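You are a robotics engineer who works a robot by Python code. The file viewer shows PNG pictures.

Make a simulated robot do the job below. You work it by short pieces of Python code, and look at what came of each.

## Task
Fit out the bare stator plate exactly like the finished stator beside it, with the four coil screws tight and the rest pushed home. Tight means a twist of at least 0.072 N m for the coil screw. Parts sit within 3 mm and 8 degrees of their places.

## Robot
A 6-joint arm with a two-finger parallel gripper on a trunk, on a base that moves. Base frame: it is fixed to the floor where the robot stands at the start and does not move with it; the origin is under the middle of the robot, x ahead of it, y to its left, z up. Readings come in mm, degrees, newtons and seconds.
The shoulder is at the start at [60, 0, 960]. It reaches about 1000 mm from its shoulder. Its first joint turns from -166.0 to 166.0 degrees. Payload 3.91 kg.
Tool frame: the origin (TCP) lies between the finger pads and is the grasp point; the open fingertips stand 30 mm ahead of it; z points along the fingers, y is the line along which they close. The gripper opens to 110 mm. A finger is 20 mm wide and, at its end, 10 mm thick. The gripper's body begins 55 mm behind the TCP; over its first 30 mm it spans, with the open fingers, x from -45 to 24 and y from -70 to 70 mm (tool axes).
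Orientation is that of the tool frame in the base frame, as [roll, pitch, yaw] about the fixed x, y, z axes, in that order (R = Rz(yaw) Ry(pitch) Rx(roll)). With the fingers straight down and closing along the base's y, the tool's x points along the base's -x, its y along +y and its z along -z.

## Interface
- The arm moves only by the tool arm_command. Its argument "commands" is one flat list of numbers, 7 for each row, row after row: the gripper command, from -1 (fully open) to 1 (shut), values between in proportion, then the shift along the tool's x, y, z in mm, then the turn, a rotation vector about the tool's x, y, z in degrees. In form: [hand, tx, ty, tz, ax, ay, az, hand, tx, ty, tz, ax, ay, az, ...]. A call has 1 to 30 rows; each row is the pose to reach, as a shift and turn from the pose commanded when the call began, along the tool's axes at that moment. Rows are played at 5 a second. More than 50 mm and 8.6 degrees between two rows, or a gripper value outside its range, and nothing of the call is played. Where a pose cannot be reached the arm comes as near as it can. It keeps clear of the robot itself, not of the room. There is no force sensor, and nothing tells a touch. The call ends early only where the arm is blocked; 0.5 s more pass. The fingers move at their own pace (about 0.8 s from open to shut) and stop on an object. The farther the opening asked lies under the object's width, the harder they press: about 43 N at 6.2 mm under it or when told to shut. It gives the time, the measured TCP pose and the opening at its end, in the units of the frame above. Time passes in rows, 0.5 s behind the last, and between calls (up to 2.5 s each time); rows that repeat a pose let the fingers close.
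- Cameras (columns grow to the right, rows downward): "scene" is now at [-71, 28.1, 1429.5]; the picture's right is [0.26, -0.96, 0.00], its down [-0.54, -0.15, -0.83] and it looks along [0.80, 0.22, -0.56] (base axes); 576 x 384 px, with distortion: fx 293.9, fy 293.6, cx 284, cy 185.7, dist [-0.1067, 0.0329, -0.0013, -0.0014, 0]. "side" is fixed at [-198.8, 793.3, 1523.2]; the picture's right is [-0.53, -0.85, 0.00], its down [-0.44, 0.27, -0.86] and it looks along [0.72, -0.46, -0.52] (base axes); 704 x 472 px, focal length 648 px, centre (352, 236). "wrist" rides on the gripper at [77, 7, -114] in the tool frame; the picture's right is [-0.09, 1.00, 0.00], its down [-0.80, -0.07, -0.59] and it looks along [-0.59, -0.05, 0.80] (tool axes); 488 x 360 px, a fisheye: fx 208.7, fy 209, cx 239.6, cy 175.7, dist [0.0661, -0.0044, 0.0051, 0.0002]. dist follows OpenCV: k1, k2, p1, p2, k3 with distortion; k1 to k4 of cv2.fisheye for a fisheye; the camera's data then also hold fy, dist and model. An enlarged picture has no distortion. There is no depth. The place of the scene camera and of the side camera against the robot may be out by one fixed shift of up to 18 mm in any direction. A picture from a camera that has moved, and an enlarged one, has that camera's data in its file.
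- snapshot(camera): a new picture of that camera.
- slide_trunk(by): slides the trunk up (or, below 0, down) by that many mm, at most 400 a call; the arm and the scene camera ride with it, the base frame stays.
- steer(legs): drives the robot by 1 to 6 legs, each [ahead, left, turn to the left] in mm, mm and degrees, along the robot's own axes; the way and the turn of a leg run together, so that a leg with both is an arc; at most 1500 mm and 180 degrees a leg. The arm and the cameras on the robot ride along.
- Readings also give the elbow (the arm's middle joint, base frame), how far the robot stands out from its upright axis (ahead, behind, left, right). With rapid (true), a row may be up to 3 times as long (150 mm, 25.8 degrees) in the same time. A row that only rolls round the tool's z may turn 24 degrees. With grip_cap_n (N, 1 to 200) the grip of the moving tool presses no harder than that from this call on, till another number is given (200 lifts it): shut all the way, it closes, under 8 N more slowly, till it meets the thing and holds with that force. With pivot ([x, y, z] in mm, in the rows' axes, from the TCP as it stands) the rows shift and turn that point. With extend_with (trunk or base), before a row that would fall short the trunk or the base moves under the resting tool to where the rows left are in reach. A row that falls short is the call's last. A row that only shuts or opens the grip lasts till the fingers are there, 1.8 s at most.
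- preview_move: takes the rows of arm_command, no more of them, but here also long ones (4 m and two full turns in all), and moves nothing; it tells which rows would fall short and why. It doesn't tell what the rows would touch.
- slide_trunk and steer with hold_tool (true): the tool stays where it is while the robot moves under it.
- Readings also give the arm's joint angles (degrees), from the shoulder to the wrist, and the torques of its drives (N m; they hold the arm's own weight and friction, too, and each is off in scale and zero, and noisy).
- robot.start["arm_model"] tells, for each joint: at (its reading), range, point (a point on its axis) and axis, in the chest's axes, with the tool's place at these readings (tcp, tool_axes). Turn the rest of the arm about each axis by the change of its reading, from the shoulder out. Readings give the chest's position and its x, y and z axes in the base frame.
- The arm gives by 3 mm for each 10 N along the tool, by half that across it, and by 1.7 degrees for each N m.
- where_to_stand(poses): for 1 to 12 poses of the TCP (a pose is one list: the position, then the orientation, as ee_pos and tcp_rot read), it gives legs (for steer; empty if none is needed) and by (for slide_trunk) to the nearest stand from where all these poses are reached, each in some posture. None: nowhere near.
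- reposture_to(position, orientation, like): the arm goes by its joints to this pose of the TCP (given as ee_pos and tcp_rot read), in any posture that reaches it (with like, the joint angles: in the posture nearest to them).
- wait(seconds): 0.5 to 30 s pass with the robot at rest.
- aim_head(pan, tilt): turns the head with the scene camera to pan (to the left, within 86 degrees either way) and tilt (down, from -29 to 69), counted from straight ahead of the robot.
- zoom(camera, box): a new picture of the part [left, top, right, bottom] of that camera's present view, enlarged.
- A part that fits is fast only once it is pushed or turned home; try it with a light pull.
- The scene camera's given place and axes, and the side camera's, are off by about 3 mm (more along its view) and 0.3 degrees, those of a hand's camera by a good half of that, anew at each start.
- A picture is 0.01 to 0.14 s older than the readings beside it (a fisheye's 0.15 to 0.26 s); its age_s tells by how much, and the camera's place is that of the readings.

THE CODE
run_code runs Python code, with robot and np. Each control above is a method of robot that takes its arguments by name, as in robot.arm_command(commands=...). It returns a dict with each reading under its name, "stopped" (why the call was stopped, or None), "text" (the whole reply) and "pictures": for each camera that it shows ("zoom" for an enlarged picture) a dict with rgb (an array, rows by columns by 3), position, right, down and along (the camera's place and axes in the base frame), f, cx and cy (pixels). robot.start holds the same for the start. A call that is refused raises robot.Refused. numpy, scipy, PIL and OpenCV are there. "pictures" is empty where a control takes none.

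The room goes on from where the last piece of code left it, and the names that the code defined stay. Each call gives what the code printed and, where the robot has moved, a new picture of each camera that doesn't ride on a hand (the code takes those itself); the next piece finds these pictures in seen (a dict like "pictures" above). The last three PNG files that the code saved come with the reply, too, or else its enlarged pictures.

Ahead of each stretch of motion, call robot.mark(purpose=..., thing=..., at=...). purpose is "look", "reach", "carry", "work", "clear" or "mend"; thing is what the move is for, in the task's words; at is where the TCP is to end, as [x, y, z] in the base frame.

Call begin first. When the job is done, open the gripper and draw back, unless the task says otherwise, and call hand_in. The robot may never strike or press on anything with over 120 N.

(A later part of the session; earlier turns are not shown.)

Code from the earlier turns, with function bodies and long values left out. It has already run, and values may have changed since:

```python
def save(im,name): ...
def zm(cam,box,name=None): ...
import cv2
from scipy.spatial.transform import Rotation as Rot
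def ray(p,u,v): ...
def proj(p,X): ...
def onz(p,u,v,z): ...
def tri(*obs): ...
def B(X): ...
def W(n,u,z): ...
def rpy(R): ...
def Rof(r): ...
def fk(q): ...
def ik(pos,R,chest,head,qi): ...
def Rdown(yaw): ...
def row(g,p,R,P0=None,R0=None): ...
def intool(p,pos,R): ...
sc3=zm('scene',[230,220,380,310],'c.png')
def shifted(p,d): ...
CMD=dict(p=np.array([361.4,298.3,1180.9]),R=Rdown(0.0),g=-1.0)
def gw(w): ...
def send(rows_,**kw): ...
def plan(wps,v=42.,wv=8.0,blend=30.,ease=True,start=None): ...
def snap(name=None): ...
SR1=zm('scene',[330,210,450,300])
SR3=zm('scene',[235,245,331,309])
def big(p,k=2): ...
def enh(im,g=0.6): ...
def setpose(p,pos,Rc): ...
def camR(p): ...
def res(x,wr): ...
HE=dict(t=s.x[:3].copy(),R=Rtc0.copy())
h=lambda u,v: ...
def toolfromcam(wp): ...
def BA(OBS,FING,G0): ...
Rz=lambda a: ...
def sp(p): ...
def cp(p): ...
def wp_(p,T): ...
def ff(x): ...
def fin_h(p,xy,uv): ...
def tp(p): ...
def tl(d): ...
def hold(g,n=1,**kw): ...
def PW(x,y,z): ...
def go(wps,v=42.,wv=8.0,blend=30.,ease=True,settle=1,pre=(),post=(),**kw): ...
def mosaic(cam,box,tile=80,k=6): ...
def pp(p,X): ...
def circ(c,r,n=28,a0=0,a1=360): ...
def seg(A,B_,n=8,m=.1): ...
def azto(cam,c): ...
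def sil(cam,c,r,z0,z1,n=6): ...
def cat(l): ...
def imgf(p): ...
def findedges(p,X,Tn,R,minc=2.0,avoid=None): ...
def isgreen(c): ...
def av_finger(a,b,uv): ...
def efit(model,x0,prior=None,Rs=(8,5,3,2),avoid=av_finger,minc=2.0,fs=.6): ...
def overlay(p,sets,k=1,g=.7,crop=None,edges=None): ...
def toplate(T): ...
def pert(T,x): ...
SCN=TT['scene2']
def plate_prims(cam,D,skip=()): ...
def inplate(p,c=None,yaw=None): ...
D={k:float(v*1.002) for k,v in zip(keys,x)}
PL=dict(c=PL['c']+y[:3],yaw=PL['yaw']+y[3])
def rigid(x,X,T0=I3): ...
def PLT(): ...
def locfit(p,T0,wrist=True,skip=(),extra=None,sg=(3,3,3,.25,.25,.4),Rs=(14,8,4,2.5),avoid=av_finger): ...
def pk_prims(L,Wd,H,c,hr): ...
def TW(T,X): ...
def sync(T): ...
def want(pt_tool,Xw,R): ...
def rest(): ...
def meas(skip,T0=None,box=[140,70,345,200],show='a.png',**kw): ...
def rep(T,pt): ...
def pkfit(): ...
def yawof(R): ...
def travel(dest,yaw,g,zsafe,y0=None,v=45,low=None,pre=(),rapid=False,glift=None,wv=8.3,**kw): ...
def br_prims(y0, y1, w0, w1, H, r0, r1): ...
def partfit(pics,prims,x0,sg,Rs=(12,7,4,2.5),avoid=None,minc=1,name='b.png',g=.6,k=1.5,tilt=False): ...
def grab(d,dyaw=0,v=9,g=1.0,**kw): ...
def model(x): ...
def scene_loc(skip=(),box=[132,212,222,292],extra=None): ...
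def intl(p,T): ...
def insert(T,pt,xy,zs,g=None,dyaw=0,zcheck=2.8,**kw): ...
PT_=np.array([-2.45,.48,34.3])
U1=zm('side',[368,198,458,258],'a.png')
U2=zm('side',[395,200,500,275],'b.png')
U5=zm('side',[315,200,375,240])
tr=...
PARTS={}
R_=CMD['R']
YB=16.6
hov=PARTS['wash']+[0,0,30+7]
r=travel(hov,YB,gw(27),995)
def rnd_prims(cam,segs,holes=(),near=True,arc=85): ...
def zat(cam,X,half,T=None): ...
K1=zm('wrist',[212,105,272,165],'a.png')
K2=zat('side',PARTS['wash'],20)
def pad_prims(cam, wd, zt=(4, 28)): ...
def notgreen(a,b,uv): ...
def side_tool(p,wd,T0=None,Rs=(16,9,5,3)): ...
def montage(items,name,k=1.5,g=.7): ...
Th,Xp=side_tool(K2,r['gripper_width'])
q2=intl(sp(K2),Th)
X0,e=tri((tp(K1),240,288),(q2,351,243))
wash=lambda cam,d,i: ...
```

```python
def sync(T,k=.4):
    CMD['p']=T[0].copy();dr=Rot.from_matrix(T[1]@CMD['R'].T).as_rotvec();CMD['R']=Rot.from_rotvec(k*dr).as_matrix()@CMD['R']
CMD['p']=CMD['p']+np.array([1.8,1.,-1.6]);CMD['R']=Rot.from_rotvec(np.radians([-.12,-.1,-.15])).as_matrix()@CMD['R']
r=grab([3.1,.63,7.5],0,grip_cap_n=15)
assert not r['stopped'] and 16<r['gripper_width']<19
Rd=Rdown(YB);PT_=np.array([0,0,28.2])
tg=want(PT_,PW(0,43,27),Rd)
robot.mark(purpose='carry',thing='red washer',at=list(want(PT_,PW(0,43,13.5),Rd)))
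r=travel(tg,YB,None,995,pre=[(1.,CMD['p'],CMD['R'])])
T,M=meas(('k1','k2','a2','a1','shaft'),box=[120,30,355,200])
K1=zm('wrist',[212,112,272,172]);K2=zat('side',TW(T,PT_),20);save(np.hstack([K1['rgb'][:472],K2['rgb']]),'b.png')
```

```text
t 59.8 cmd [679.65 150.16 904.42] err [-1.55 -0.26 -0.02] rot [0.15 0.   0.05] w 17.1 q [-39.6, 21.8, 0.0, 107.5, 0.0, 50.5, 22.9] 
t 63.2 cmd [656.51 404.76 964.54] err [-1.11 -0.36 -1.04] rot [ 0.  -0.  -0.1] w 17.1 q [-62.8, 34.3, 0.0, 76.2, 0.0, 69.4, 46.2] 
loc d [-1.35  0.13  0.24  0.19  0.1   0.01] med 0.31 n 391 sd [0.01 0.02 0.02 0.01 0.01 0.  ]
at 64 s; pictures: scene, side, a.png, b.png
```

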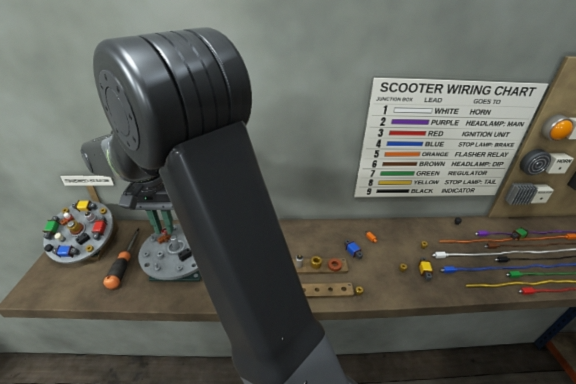

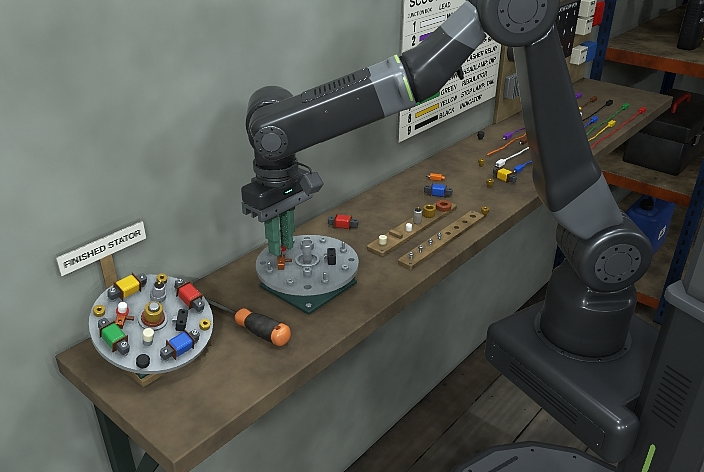

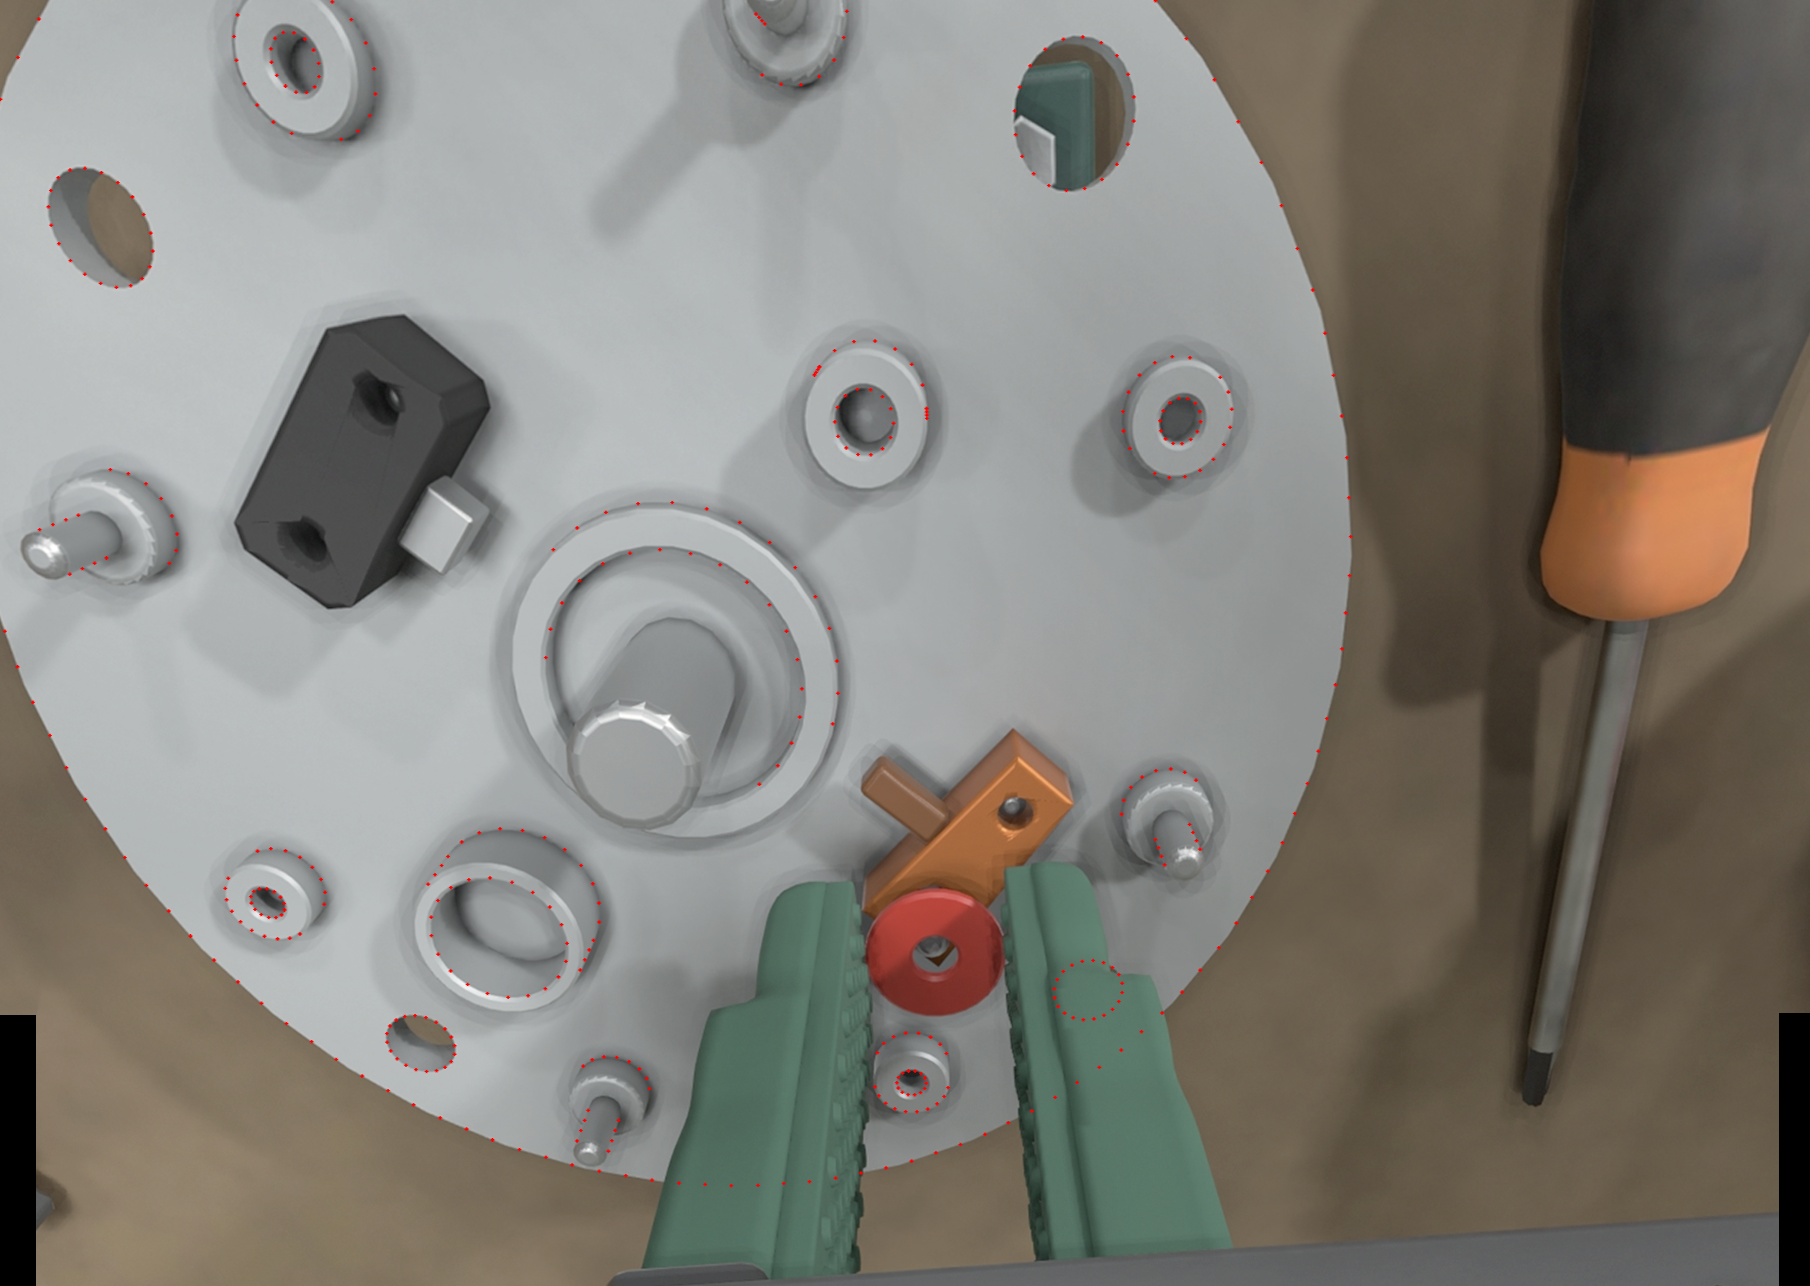

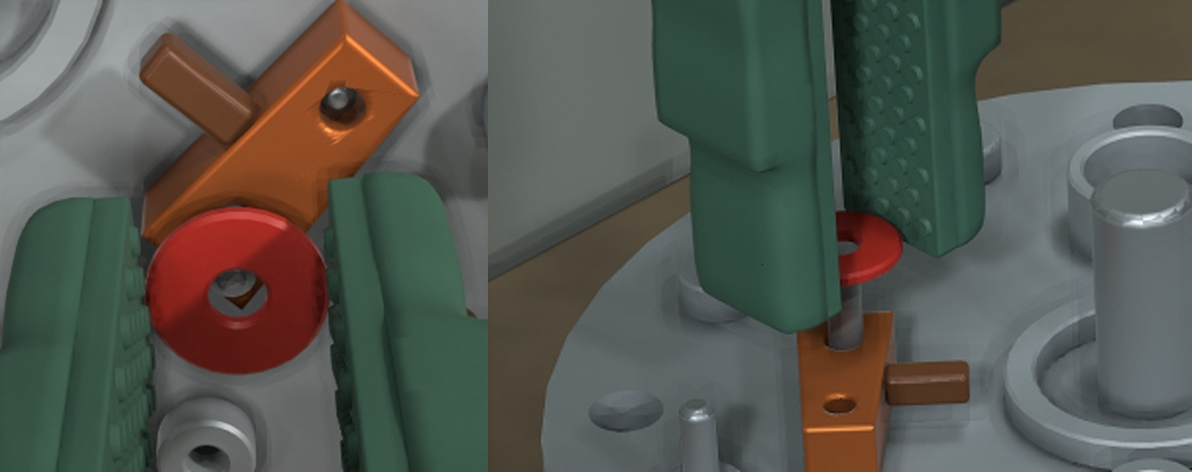

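```python
MW,TWs=M,T
q2=intl(sp(K2),T);X0,e=tri((tp(K1),238,294),(q2,845-488,243));print(X0,e)
xw=partfit([tp(K1),q2],wash,[*X0,0,9.0,1.5,2.85],[2,2,2,.01,.1,.1,.2],avoid=av_finger,Rs=(6,4,3))
PT_=xw[:3]+[0,0,1.5];rep(T,PT_);
```

```text
[ 0.11 -0.05 27.36] [0.23, 0.23]
part [-0.99 -0.02 28.38 -0.    9.11  1.2   2.9 ] med 0.49 sd [0.02 0.01 0.03 0.01 0.01 0.03 0.01]
part at [-0.63 43.23 25.56] rpy [ 179.79   -0.04 -135.18]
at 64 s; pictures: b.png
```

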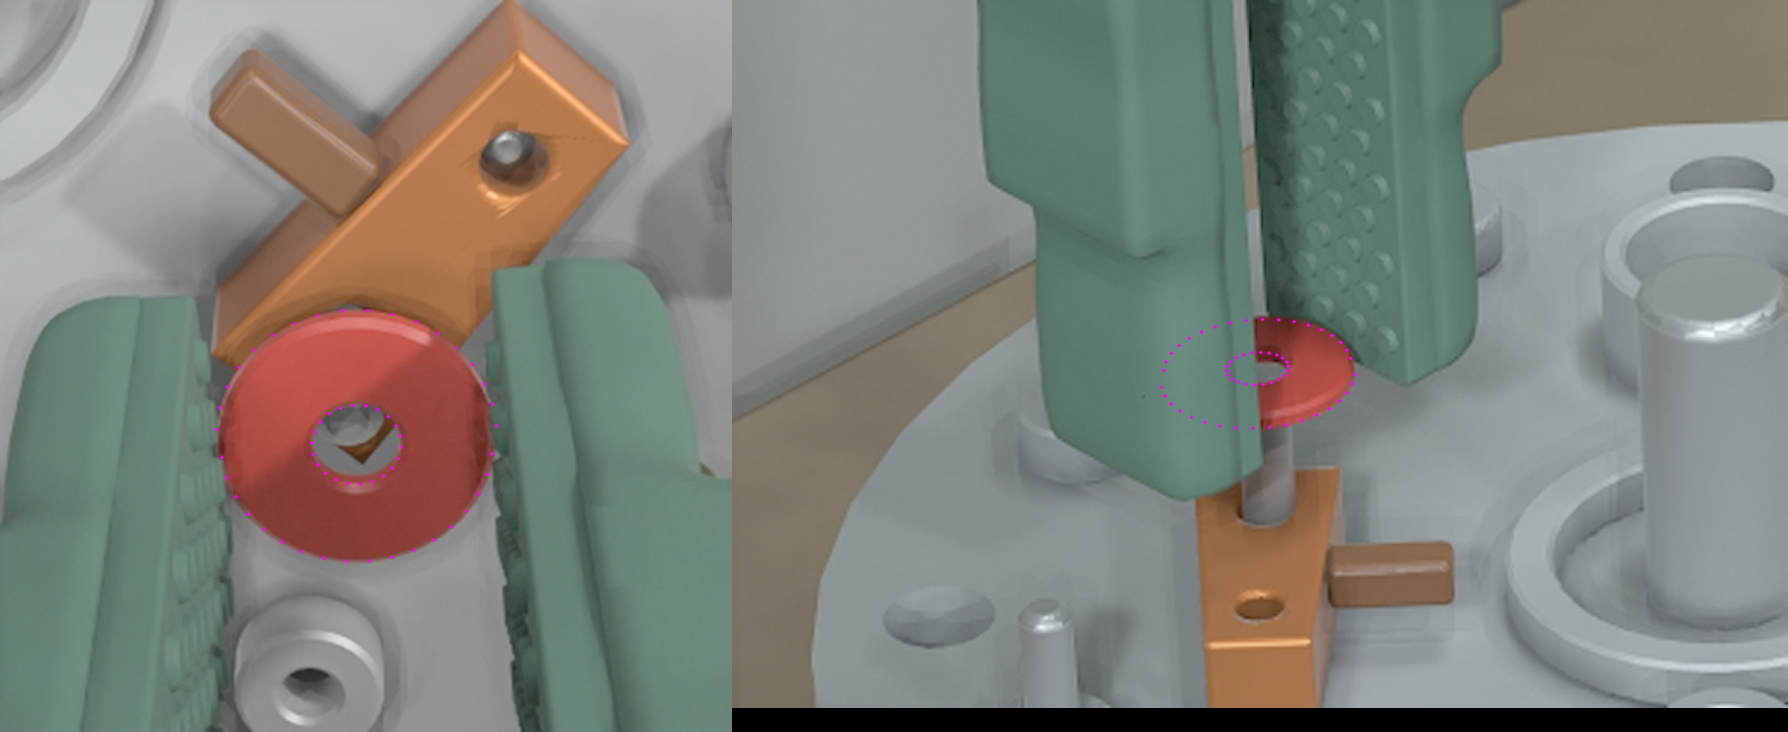

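```python
Th,Xp=side_tool(K2,17.1,T0=T,Rs=(9,5,3))
print(Th[0]-T[0], T[1].T@(Th[0]-T[0]))
pr=plate_prims(inplate(sp(K2))['position'],D);Xpl=np.vstack([pr[k][0] for k in('a1','pG','hL','shaft','ring')])
Xw=lambda X:(X@Rz(PL['yaw']).T+PL['c']-T[0])@T[1]
im=overlay(q2,[(Xp,(255,0,255)),(Xw(Xpl),(255,255,0))],k=2);save(im,'a.png')
K1b=zm('wrist',[226,133,256,163]);a=np.radians(np.arange(0,360,20))
save(overlay(tp(K1b),[(Xw(circ((0,43,20.6),2.44)[0]),(255,255,0)),(Xw(circ((0,43,21.9),1.2)[0]),(0,255,255))],k=1.5),'b.png')
```

```text
side tool d [ 0.27  0.03 -0.64] med 0.28 23
[ 0.27  0.03 -0.64] [-0.27 -0.05  0.64]
at 64 s; pictures: a.png, b.png
```

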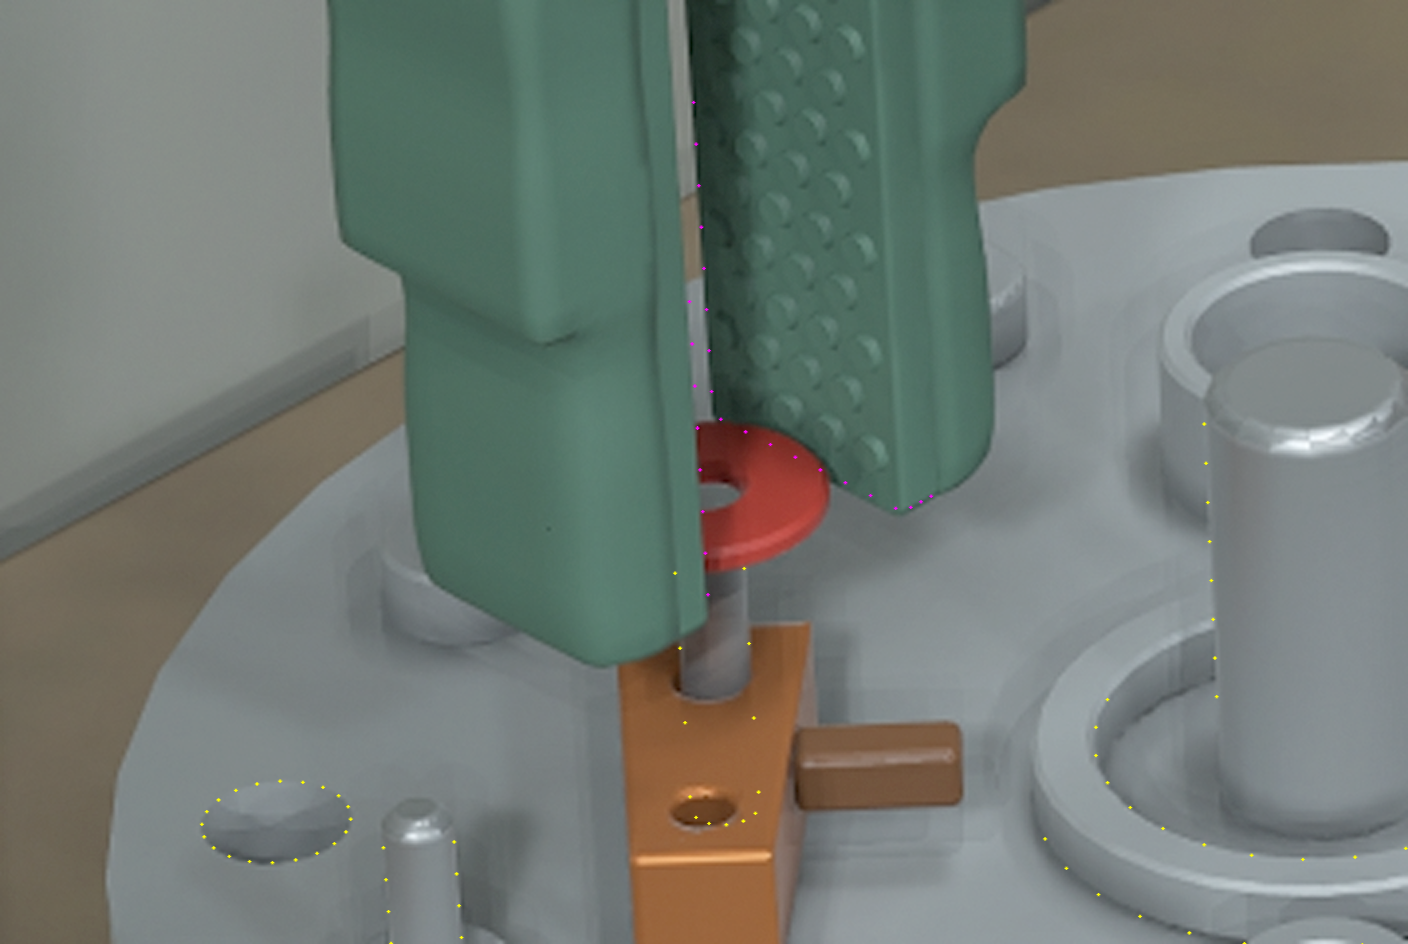

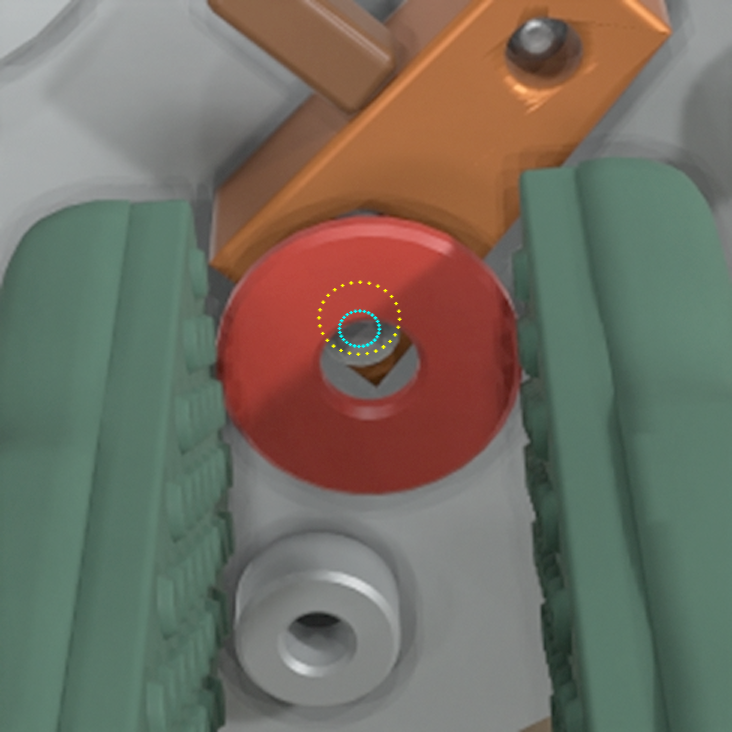

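```python
robot.mark(purpose='carry',thing='red washer',at=list(want(PT_,PW(0,43,12.4),CMD['R'])))
r,ok=insert(T,PT_,(0,43),[(25,23.3,21.5,18,14.5,12.4)]);r=rest()
K1=zm('wrist',[212,112,272,172]);K2=zat('side',TW((CMD['p'],CMD['R']),PT_),20);save(np.hstack([K1['rgb'][:472],K2['rgb']]),'b.png')
```

```text
t 65.1 cmd [655.58 404.45 951.62] err [0.12 0.05 1.98] rot [-0.08 -0.04 -0.1 ] w 17.1 q [-62.8, 35.0, 0.0, 77.1, 0.0, 67.8, 46.1]
at 66 s; pictures: scene, side, b.png
```

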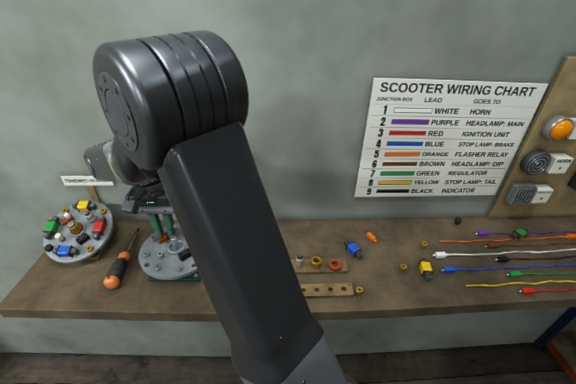

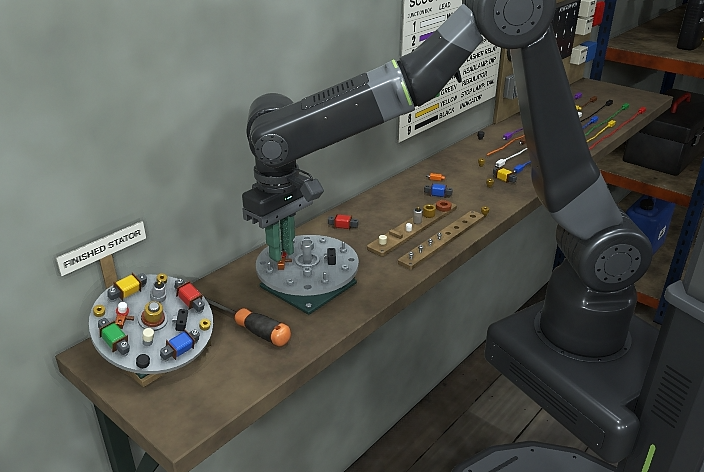

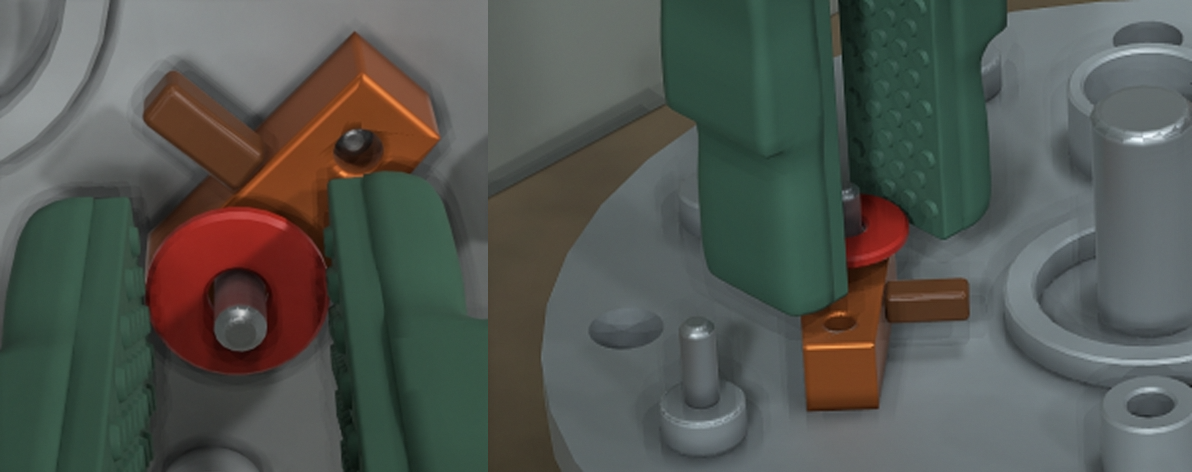

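```python
HE['t']=HE['t']+.5*np.array([.48,.03,-.88])
def release(wd,thing):
    robot.mark(purpose='clear',thing=thing,at=list(CMD['p']+[0,0,40]))
    return send([(gw(wd),CMD['p'],CMD['R'])],grip_cap_n=200)
def reach(thing,Xtop,wd,yaw,gap=7,zsafe=995,half=20,**kw):
    hov=np.array(Xtop)+[0,0,30+gap]
    robot.mark(purpose='reach',thing=thing,at=list(hov-[0,0,gap+7]))
    r=travel(hov,yaw,gw(wd),zsafe,**kw)
    K1=zm('wrist',[212,105,272,165]);K2=zat('side',np.array(Xtop)+[0,0,4],half)
    return r,K1,K2
def pair(K1,K2,name='b.png'): save(np.hstack([K1['rgb'][:472],K2['rgb']]),name)
release(24,'red washer')
r,K1,K2=reach('white cap',PARTS['cap'],21,YB)
Th,Xp=side_tool(K2,r['gripper_width']);q2=intl(sp(K2),Th);pair(K1,K2)
K3=zat('side',PW(0,43,12),20);save(K3['rgb'],'a.png')
```

```text
t 66.4 cmd [655.58 404.45 951.62] err [-0.18 -0.35  2.48] rot [-0.08 -0.04 -0.1 ] w 24.0 q [-62.8, 34.9, 0.0, 77.1, 0.0, 67.9, 46.1] 
t 69.1 cmd [685.91 115.09 915.75] err [-1.11  0.11  0.35] rot [-0.12  0.07  0.  ] w 21.4 q [-34.5, 19.5, 0.0, 108.2, 0.0, 52.4, 17.8] 
side tool d [ 0.28 -0.34  0.76] med 0.35 12
at 70 s; pictures: scene, side, b.png, a.png
```

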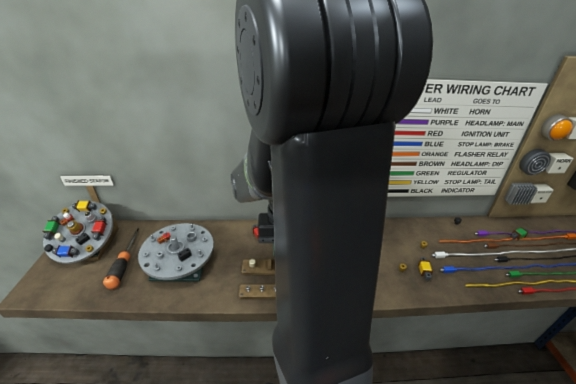

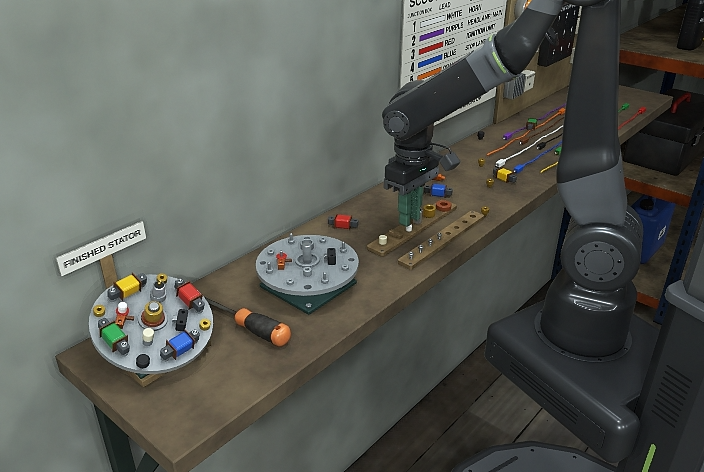

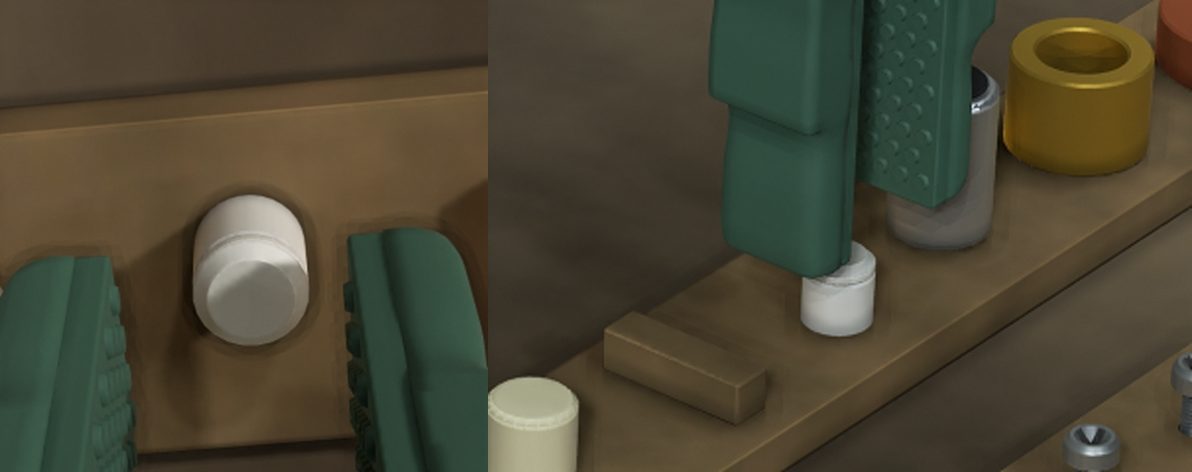

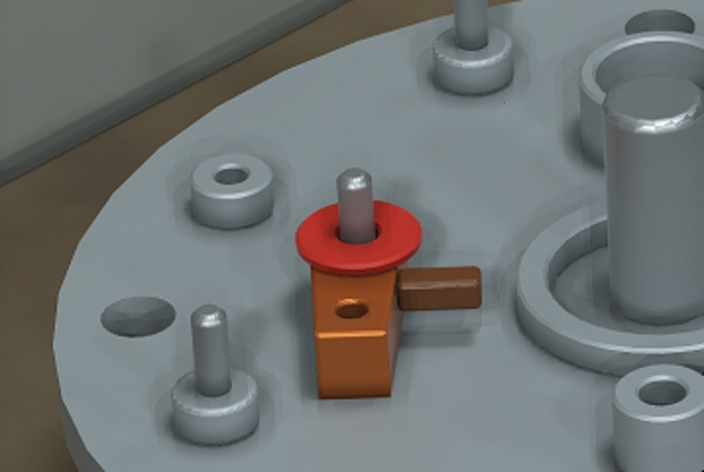

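```python
capm=lambda cam,d,i:rnd_prims(cam,[(d[0],-1.2,-d[1],'fsb')],[(d[2],0)] if i==0 else [])
X0=onz(tp(K1),251,301,37.7);print(X0)
xc=partfit([tp(K1),q2],capm,[*X0,0,6,12.3,4.7],[2,2,2,.01,1,1,.5],avoid=av_finger,Rs=(9,5,3))
```

```text
[-0.16  1.46 37.7 ]
part [ 0.73  1.5  36.33  0.    6.   12.    4.44] med 0.39 sd [0.01 0.01 0.03 0.01 0.01 0.04 0.01]
at 70 s; pictures: b.png
```

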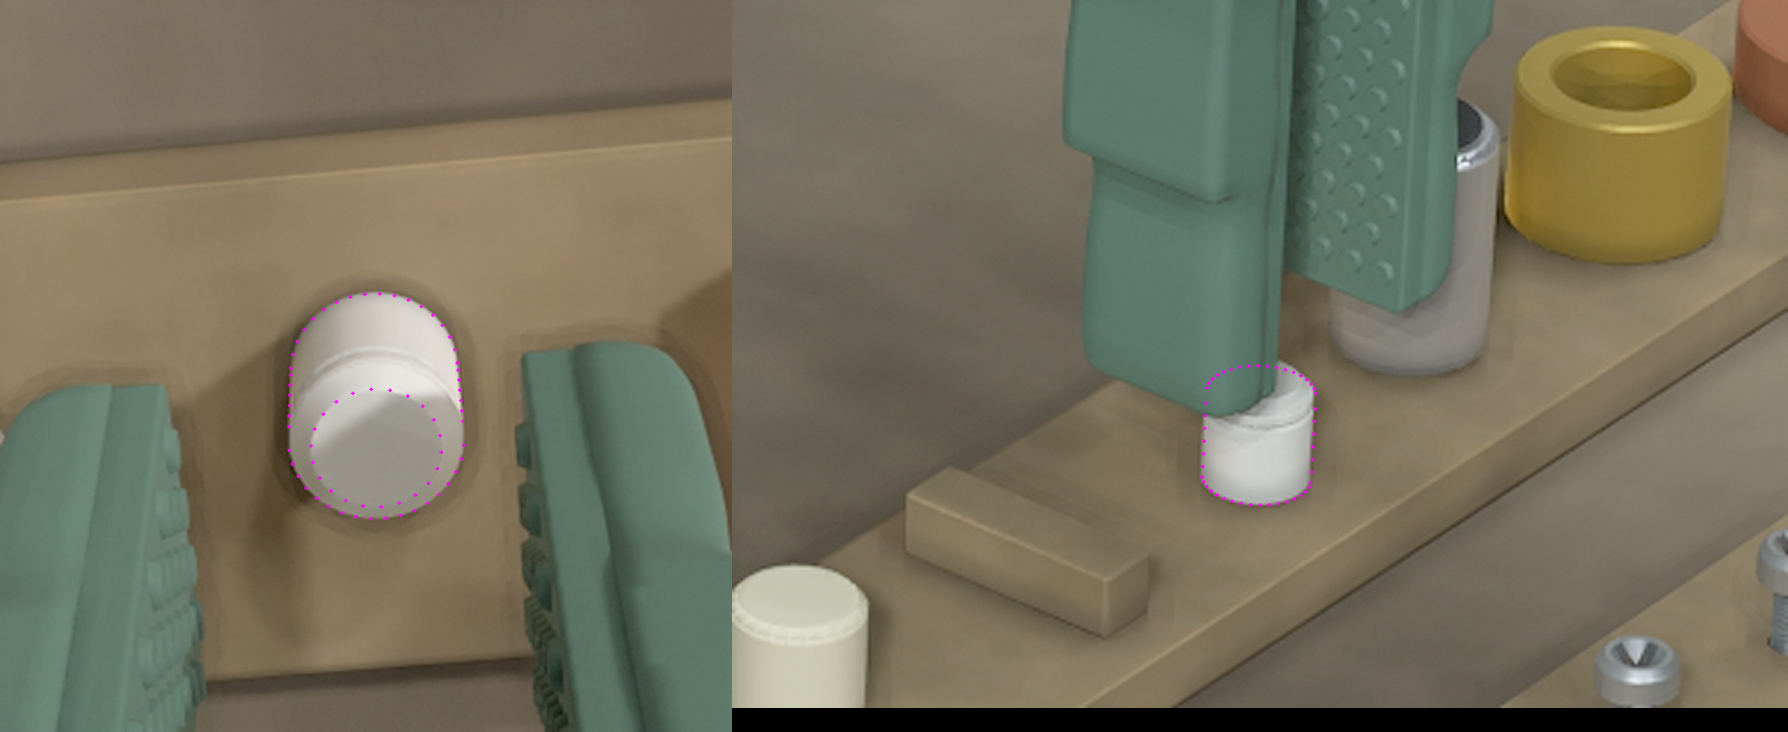

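```python
def carry(thing,pt,xy,zh,zend,yaw,skip,box=[120,30,355,200],zsafe=995,half=20,**kw):
    Rd=Rdown(yaw);tg=want(pt,PW(*xy,zh),Rd)
    robot.mark(purpose='carry',thing=thing,at=list(want(pt,PW(*xy,zend),Rd)))
    r=travel(tg,yaw,None,zsafe,pre=[(CMD['g'],CMD['p'],CMD['R'])],**kw)
    return (r,)+look(pt,skip,box=box,half=half)
def look(pt,skip,T0=None,box=[120,30,355,200],half=20,show=None,**kw):
    T,M=meas(skip,T0=T0,box=box,show=show,**kw)
    K1=zm('wrist',[212,112,272,172]);K2=zat('side',TW(T,np.array(pt)-[0,0,4]),half)
    return T,M,K1,K2
r=grab([.7,1.5,14.2])
assert not r['stopped'] and 10<r['gripper_width']<13
PT_=np.array([0,0,34.1]);SK=['k1','k2','a2','a1','shaft']
r,T,M,K1,K2=carry('white cap',PT_,(0,43),27,12.7,YB,SK+['hL'])
q2=intl(sp(K2),T);Th,Xp=side_tool(K2,r['gripper_width'],T0=T,Rs=(9,5,3))
xc=partfit([tp(K1),q2],capm,[0,0,22.1,0,6,12,4.44],[2,2,2,.01,.03,.05,.1],avoid=av_finger,Rs=(12,7,4,3))
PT_=xc[:3]+[0,0,12];rep(T,PT_);
```

```text
t 71.2 cmd [684.82 116.32 901.55] err [-1.62 -1.22  2.15] rot [-0.01 -0.32 -0.  ] w 10.8 q [-34.9, 20.8, 0.0, 109.5, -0.3, 49.3, 18.4] 
t 74.0 cmd [656.51 404.76 970.44] err [ 0.39 -0.66 -0.84] rot [ 0.11 -0.38 -0.  ] w 10.7 q [-62.7, 34.0, 0.0, 75.7, -0.2, 69.9, 46.1] 
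loc d [ 1.18  0.24 -0.98  0.28 -0.21  0.02] med 0.26 n 380 sd [0.02 0.02 0.02 0.01 0.01 0.  ]
side tool d [ 0.09 -0.28 -0.48] med 0.29 12
part [ 0.27 -0.01 21.52  0.    6.03 12.1   4.52] med 0.28 sd [0.03 0.01 0.06 0.01 0.01 0.04 0.01]
part at [ 0.77 43.77 26.59] rpy [ 179.79    0.28 -135.17]
at 74 s; pictures: scene, side, b.png
```

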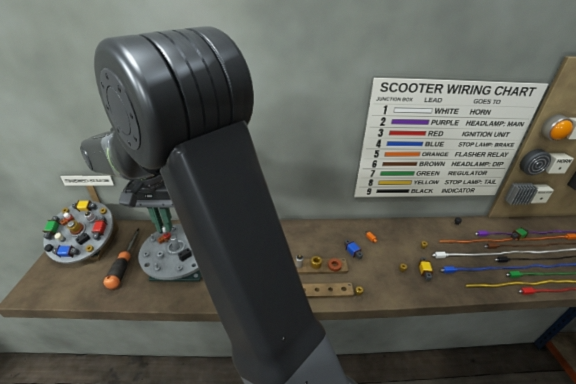

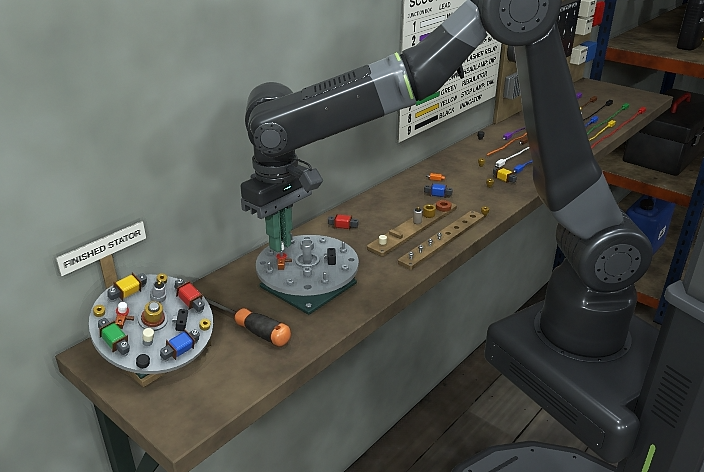

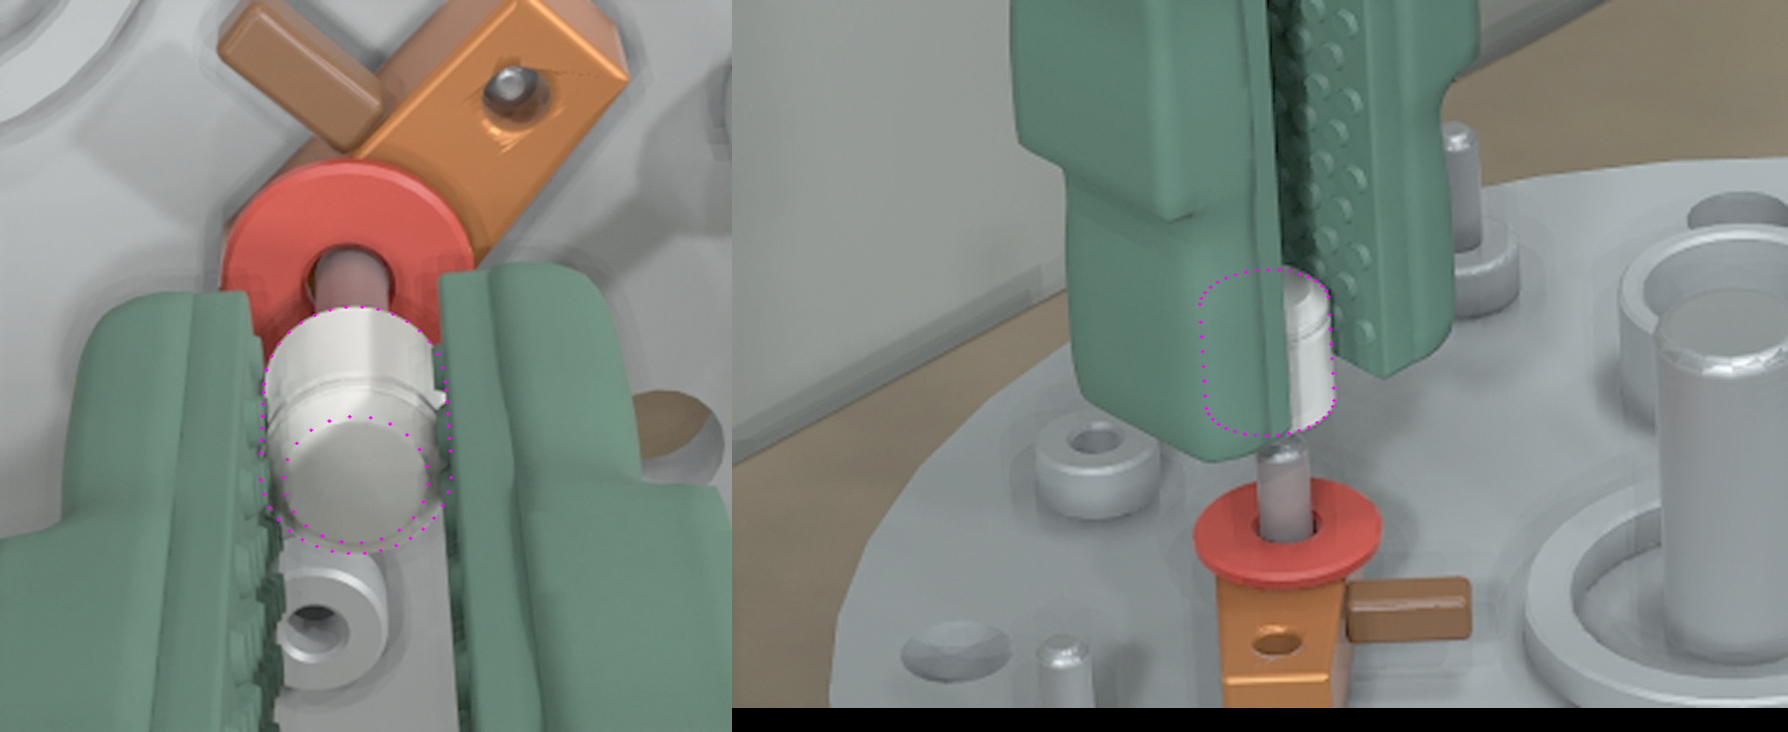

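```python
robot.mark(purpose='work',thing='white cap',at=list(want(PT_,PW(0,43,12.7),CMD['R'])))
r,ok=insert(T,PT_,(0,43),[(25.5,23.5,21,18,15,12)]);r=rest();print(r['joint torques'])
def recheck(model,x,H,zguess,xy,skip,Rs=(12,7,4,3),sgd=.01,**kw):
    pt=x[:3]+[0,0,H]
    T,M,K1,K2=look(pt,skip,T0=(want(pt,PW(*xy,zguess),CMD['R']),CMD['R']),**kw)
    x=partfit([tp(K1),intl(sp(K2),T)],model,x,[2,2,3,.01]+[sgd]*(len(x)-4),avoid=av_finger,Rs=Rs)
    rep(T,x[:3]+[0,0,H]);return T,x
T,xc=recheck(capm,xc,12,r['ee_pos'][2]-CMD['p'][2]+12,(0,43),SK+['hL'])
```

```text
t 75.9 cmd [656.72 404.78 954.86] err [-1.02 -0.48  3.74] rot [ 0.03 -0.4  -0.01] w 10.7 q [-62.9, 34.6, 0.0, 76.9, -0.3, 68.1, 46.3] 
[-0.88, -16.63, -0.56, -6.34, -0.43, 0.16, 0.08]
loc d [-0.51 -0.28 -0.57  0.23 -0.22  0.02] med 0.31 n 370 sd [0.01 0.01 0.02 0.01 0.01 0.  ]
part [ 0.21 -0.   21.6   0.    6.05 12.11  4.52] med 0.21 sd [0.03 0.01 0.05 0.01 0.01 0.01 0.01]
part at [-0.22 42.74 15.09] rpy [ 179.76    0.39 -135.17]
at 76 s; pictures: scene, side, b.png
```

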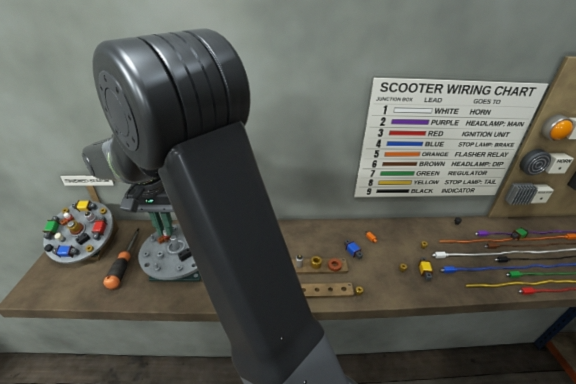

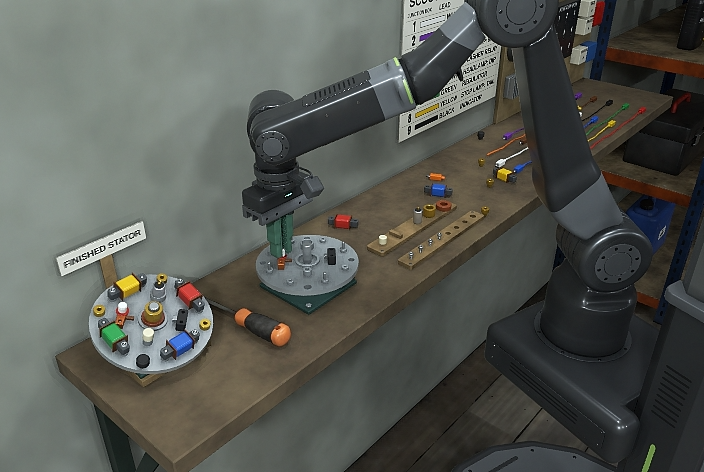

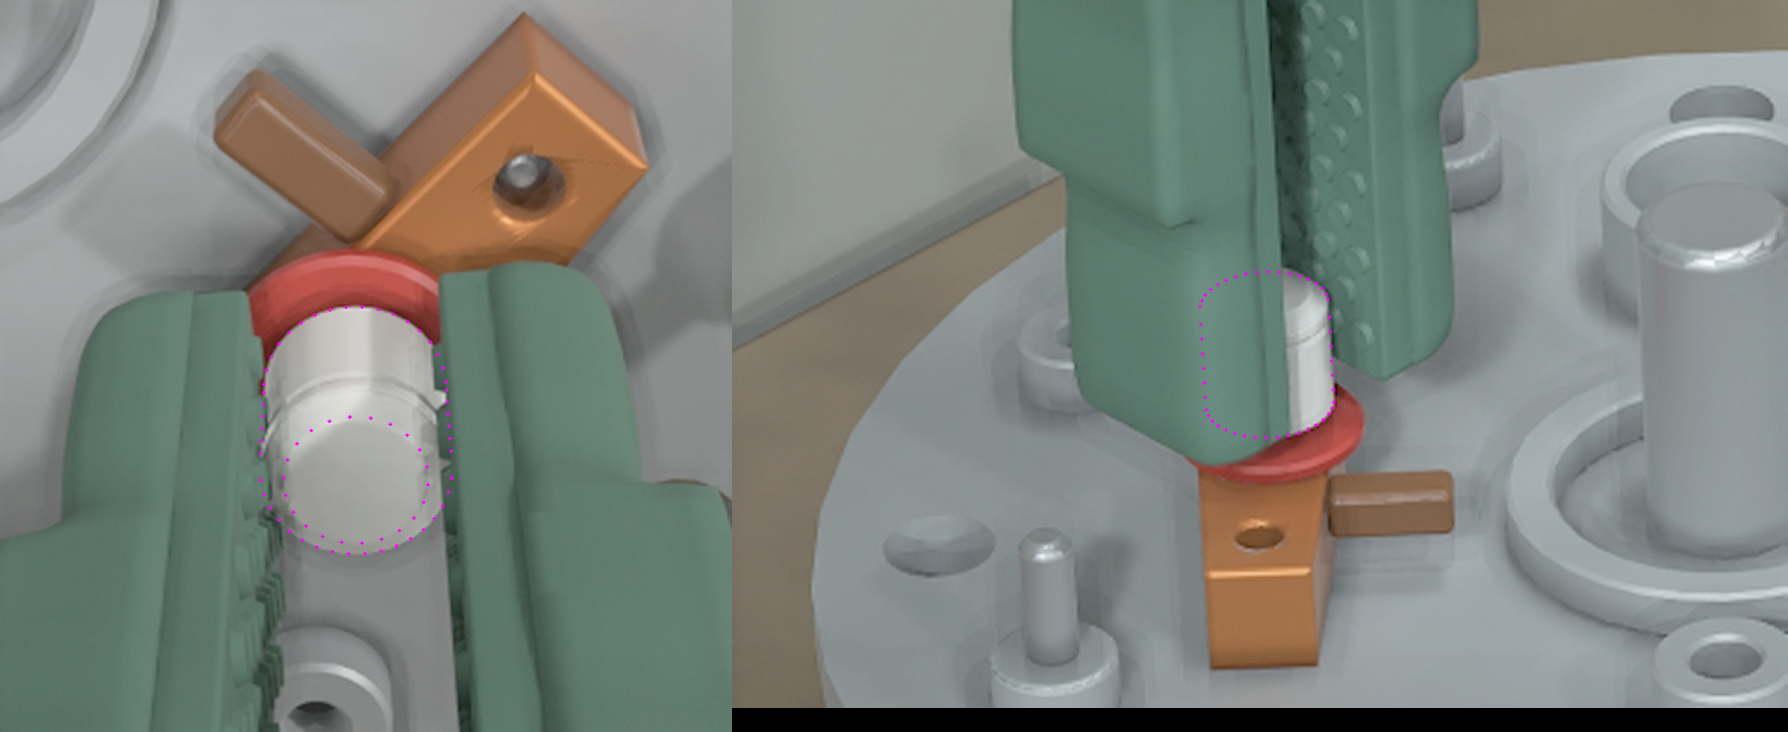

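```python
r,ok=insert(None,PT_,(0,43),[(10,8,6,4.3)]);r=rest();print(r['joint torques'])
T,xc=recheck(capm,xc,12,12.8,(0,43),SK+['hL'])
```

```text
t 77.5 cmd [656.72 404.78 947.16] err [-0.22 -1.18  9.64] rot [ 0.25 -0.43 -0.01] w 10.8 q [-62.8, 34.8, 0.0, 76.9, -0.3, 67.7, 46.3] 
[-0.94, -10.02, -0.35, -2.25, 0.44, -0.09, 0.06]
loc d [-0.04 -0.2   1.12  0.38 -0.22  0.03] med 0.29 n 362 sd [0.01 0.01 0.01 0.01 0.01 0.  ]
part [ 0.19 -0.03 21.55  0.    6.05 12.11  4.53] med 0.15 sd [0.03 0.01 0.04 0.01 0.01 0.01 0.01]
part at [ 0.1  43.05 13.97] rpy [ 179.61    0.43 -135.16]
at 78 s; pictures: scene, side, b.png
```

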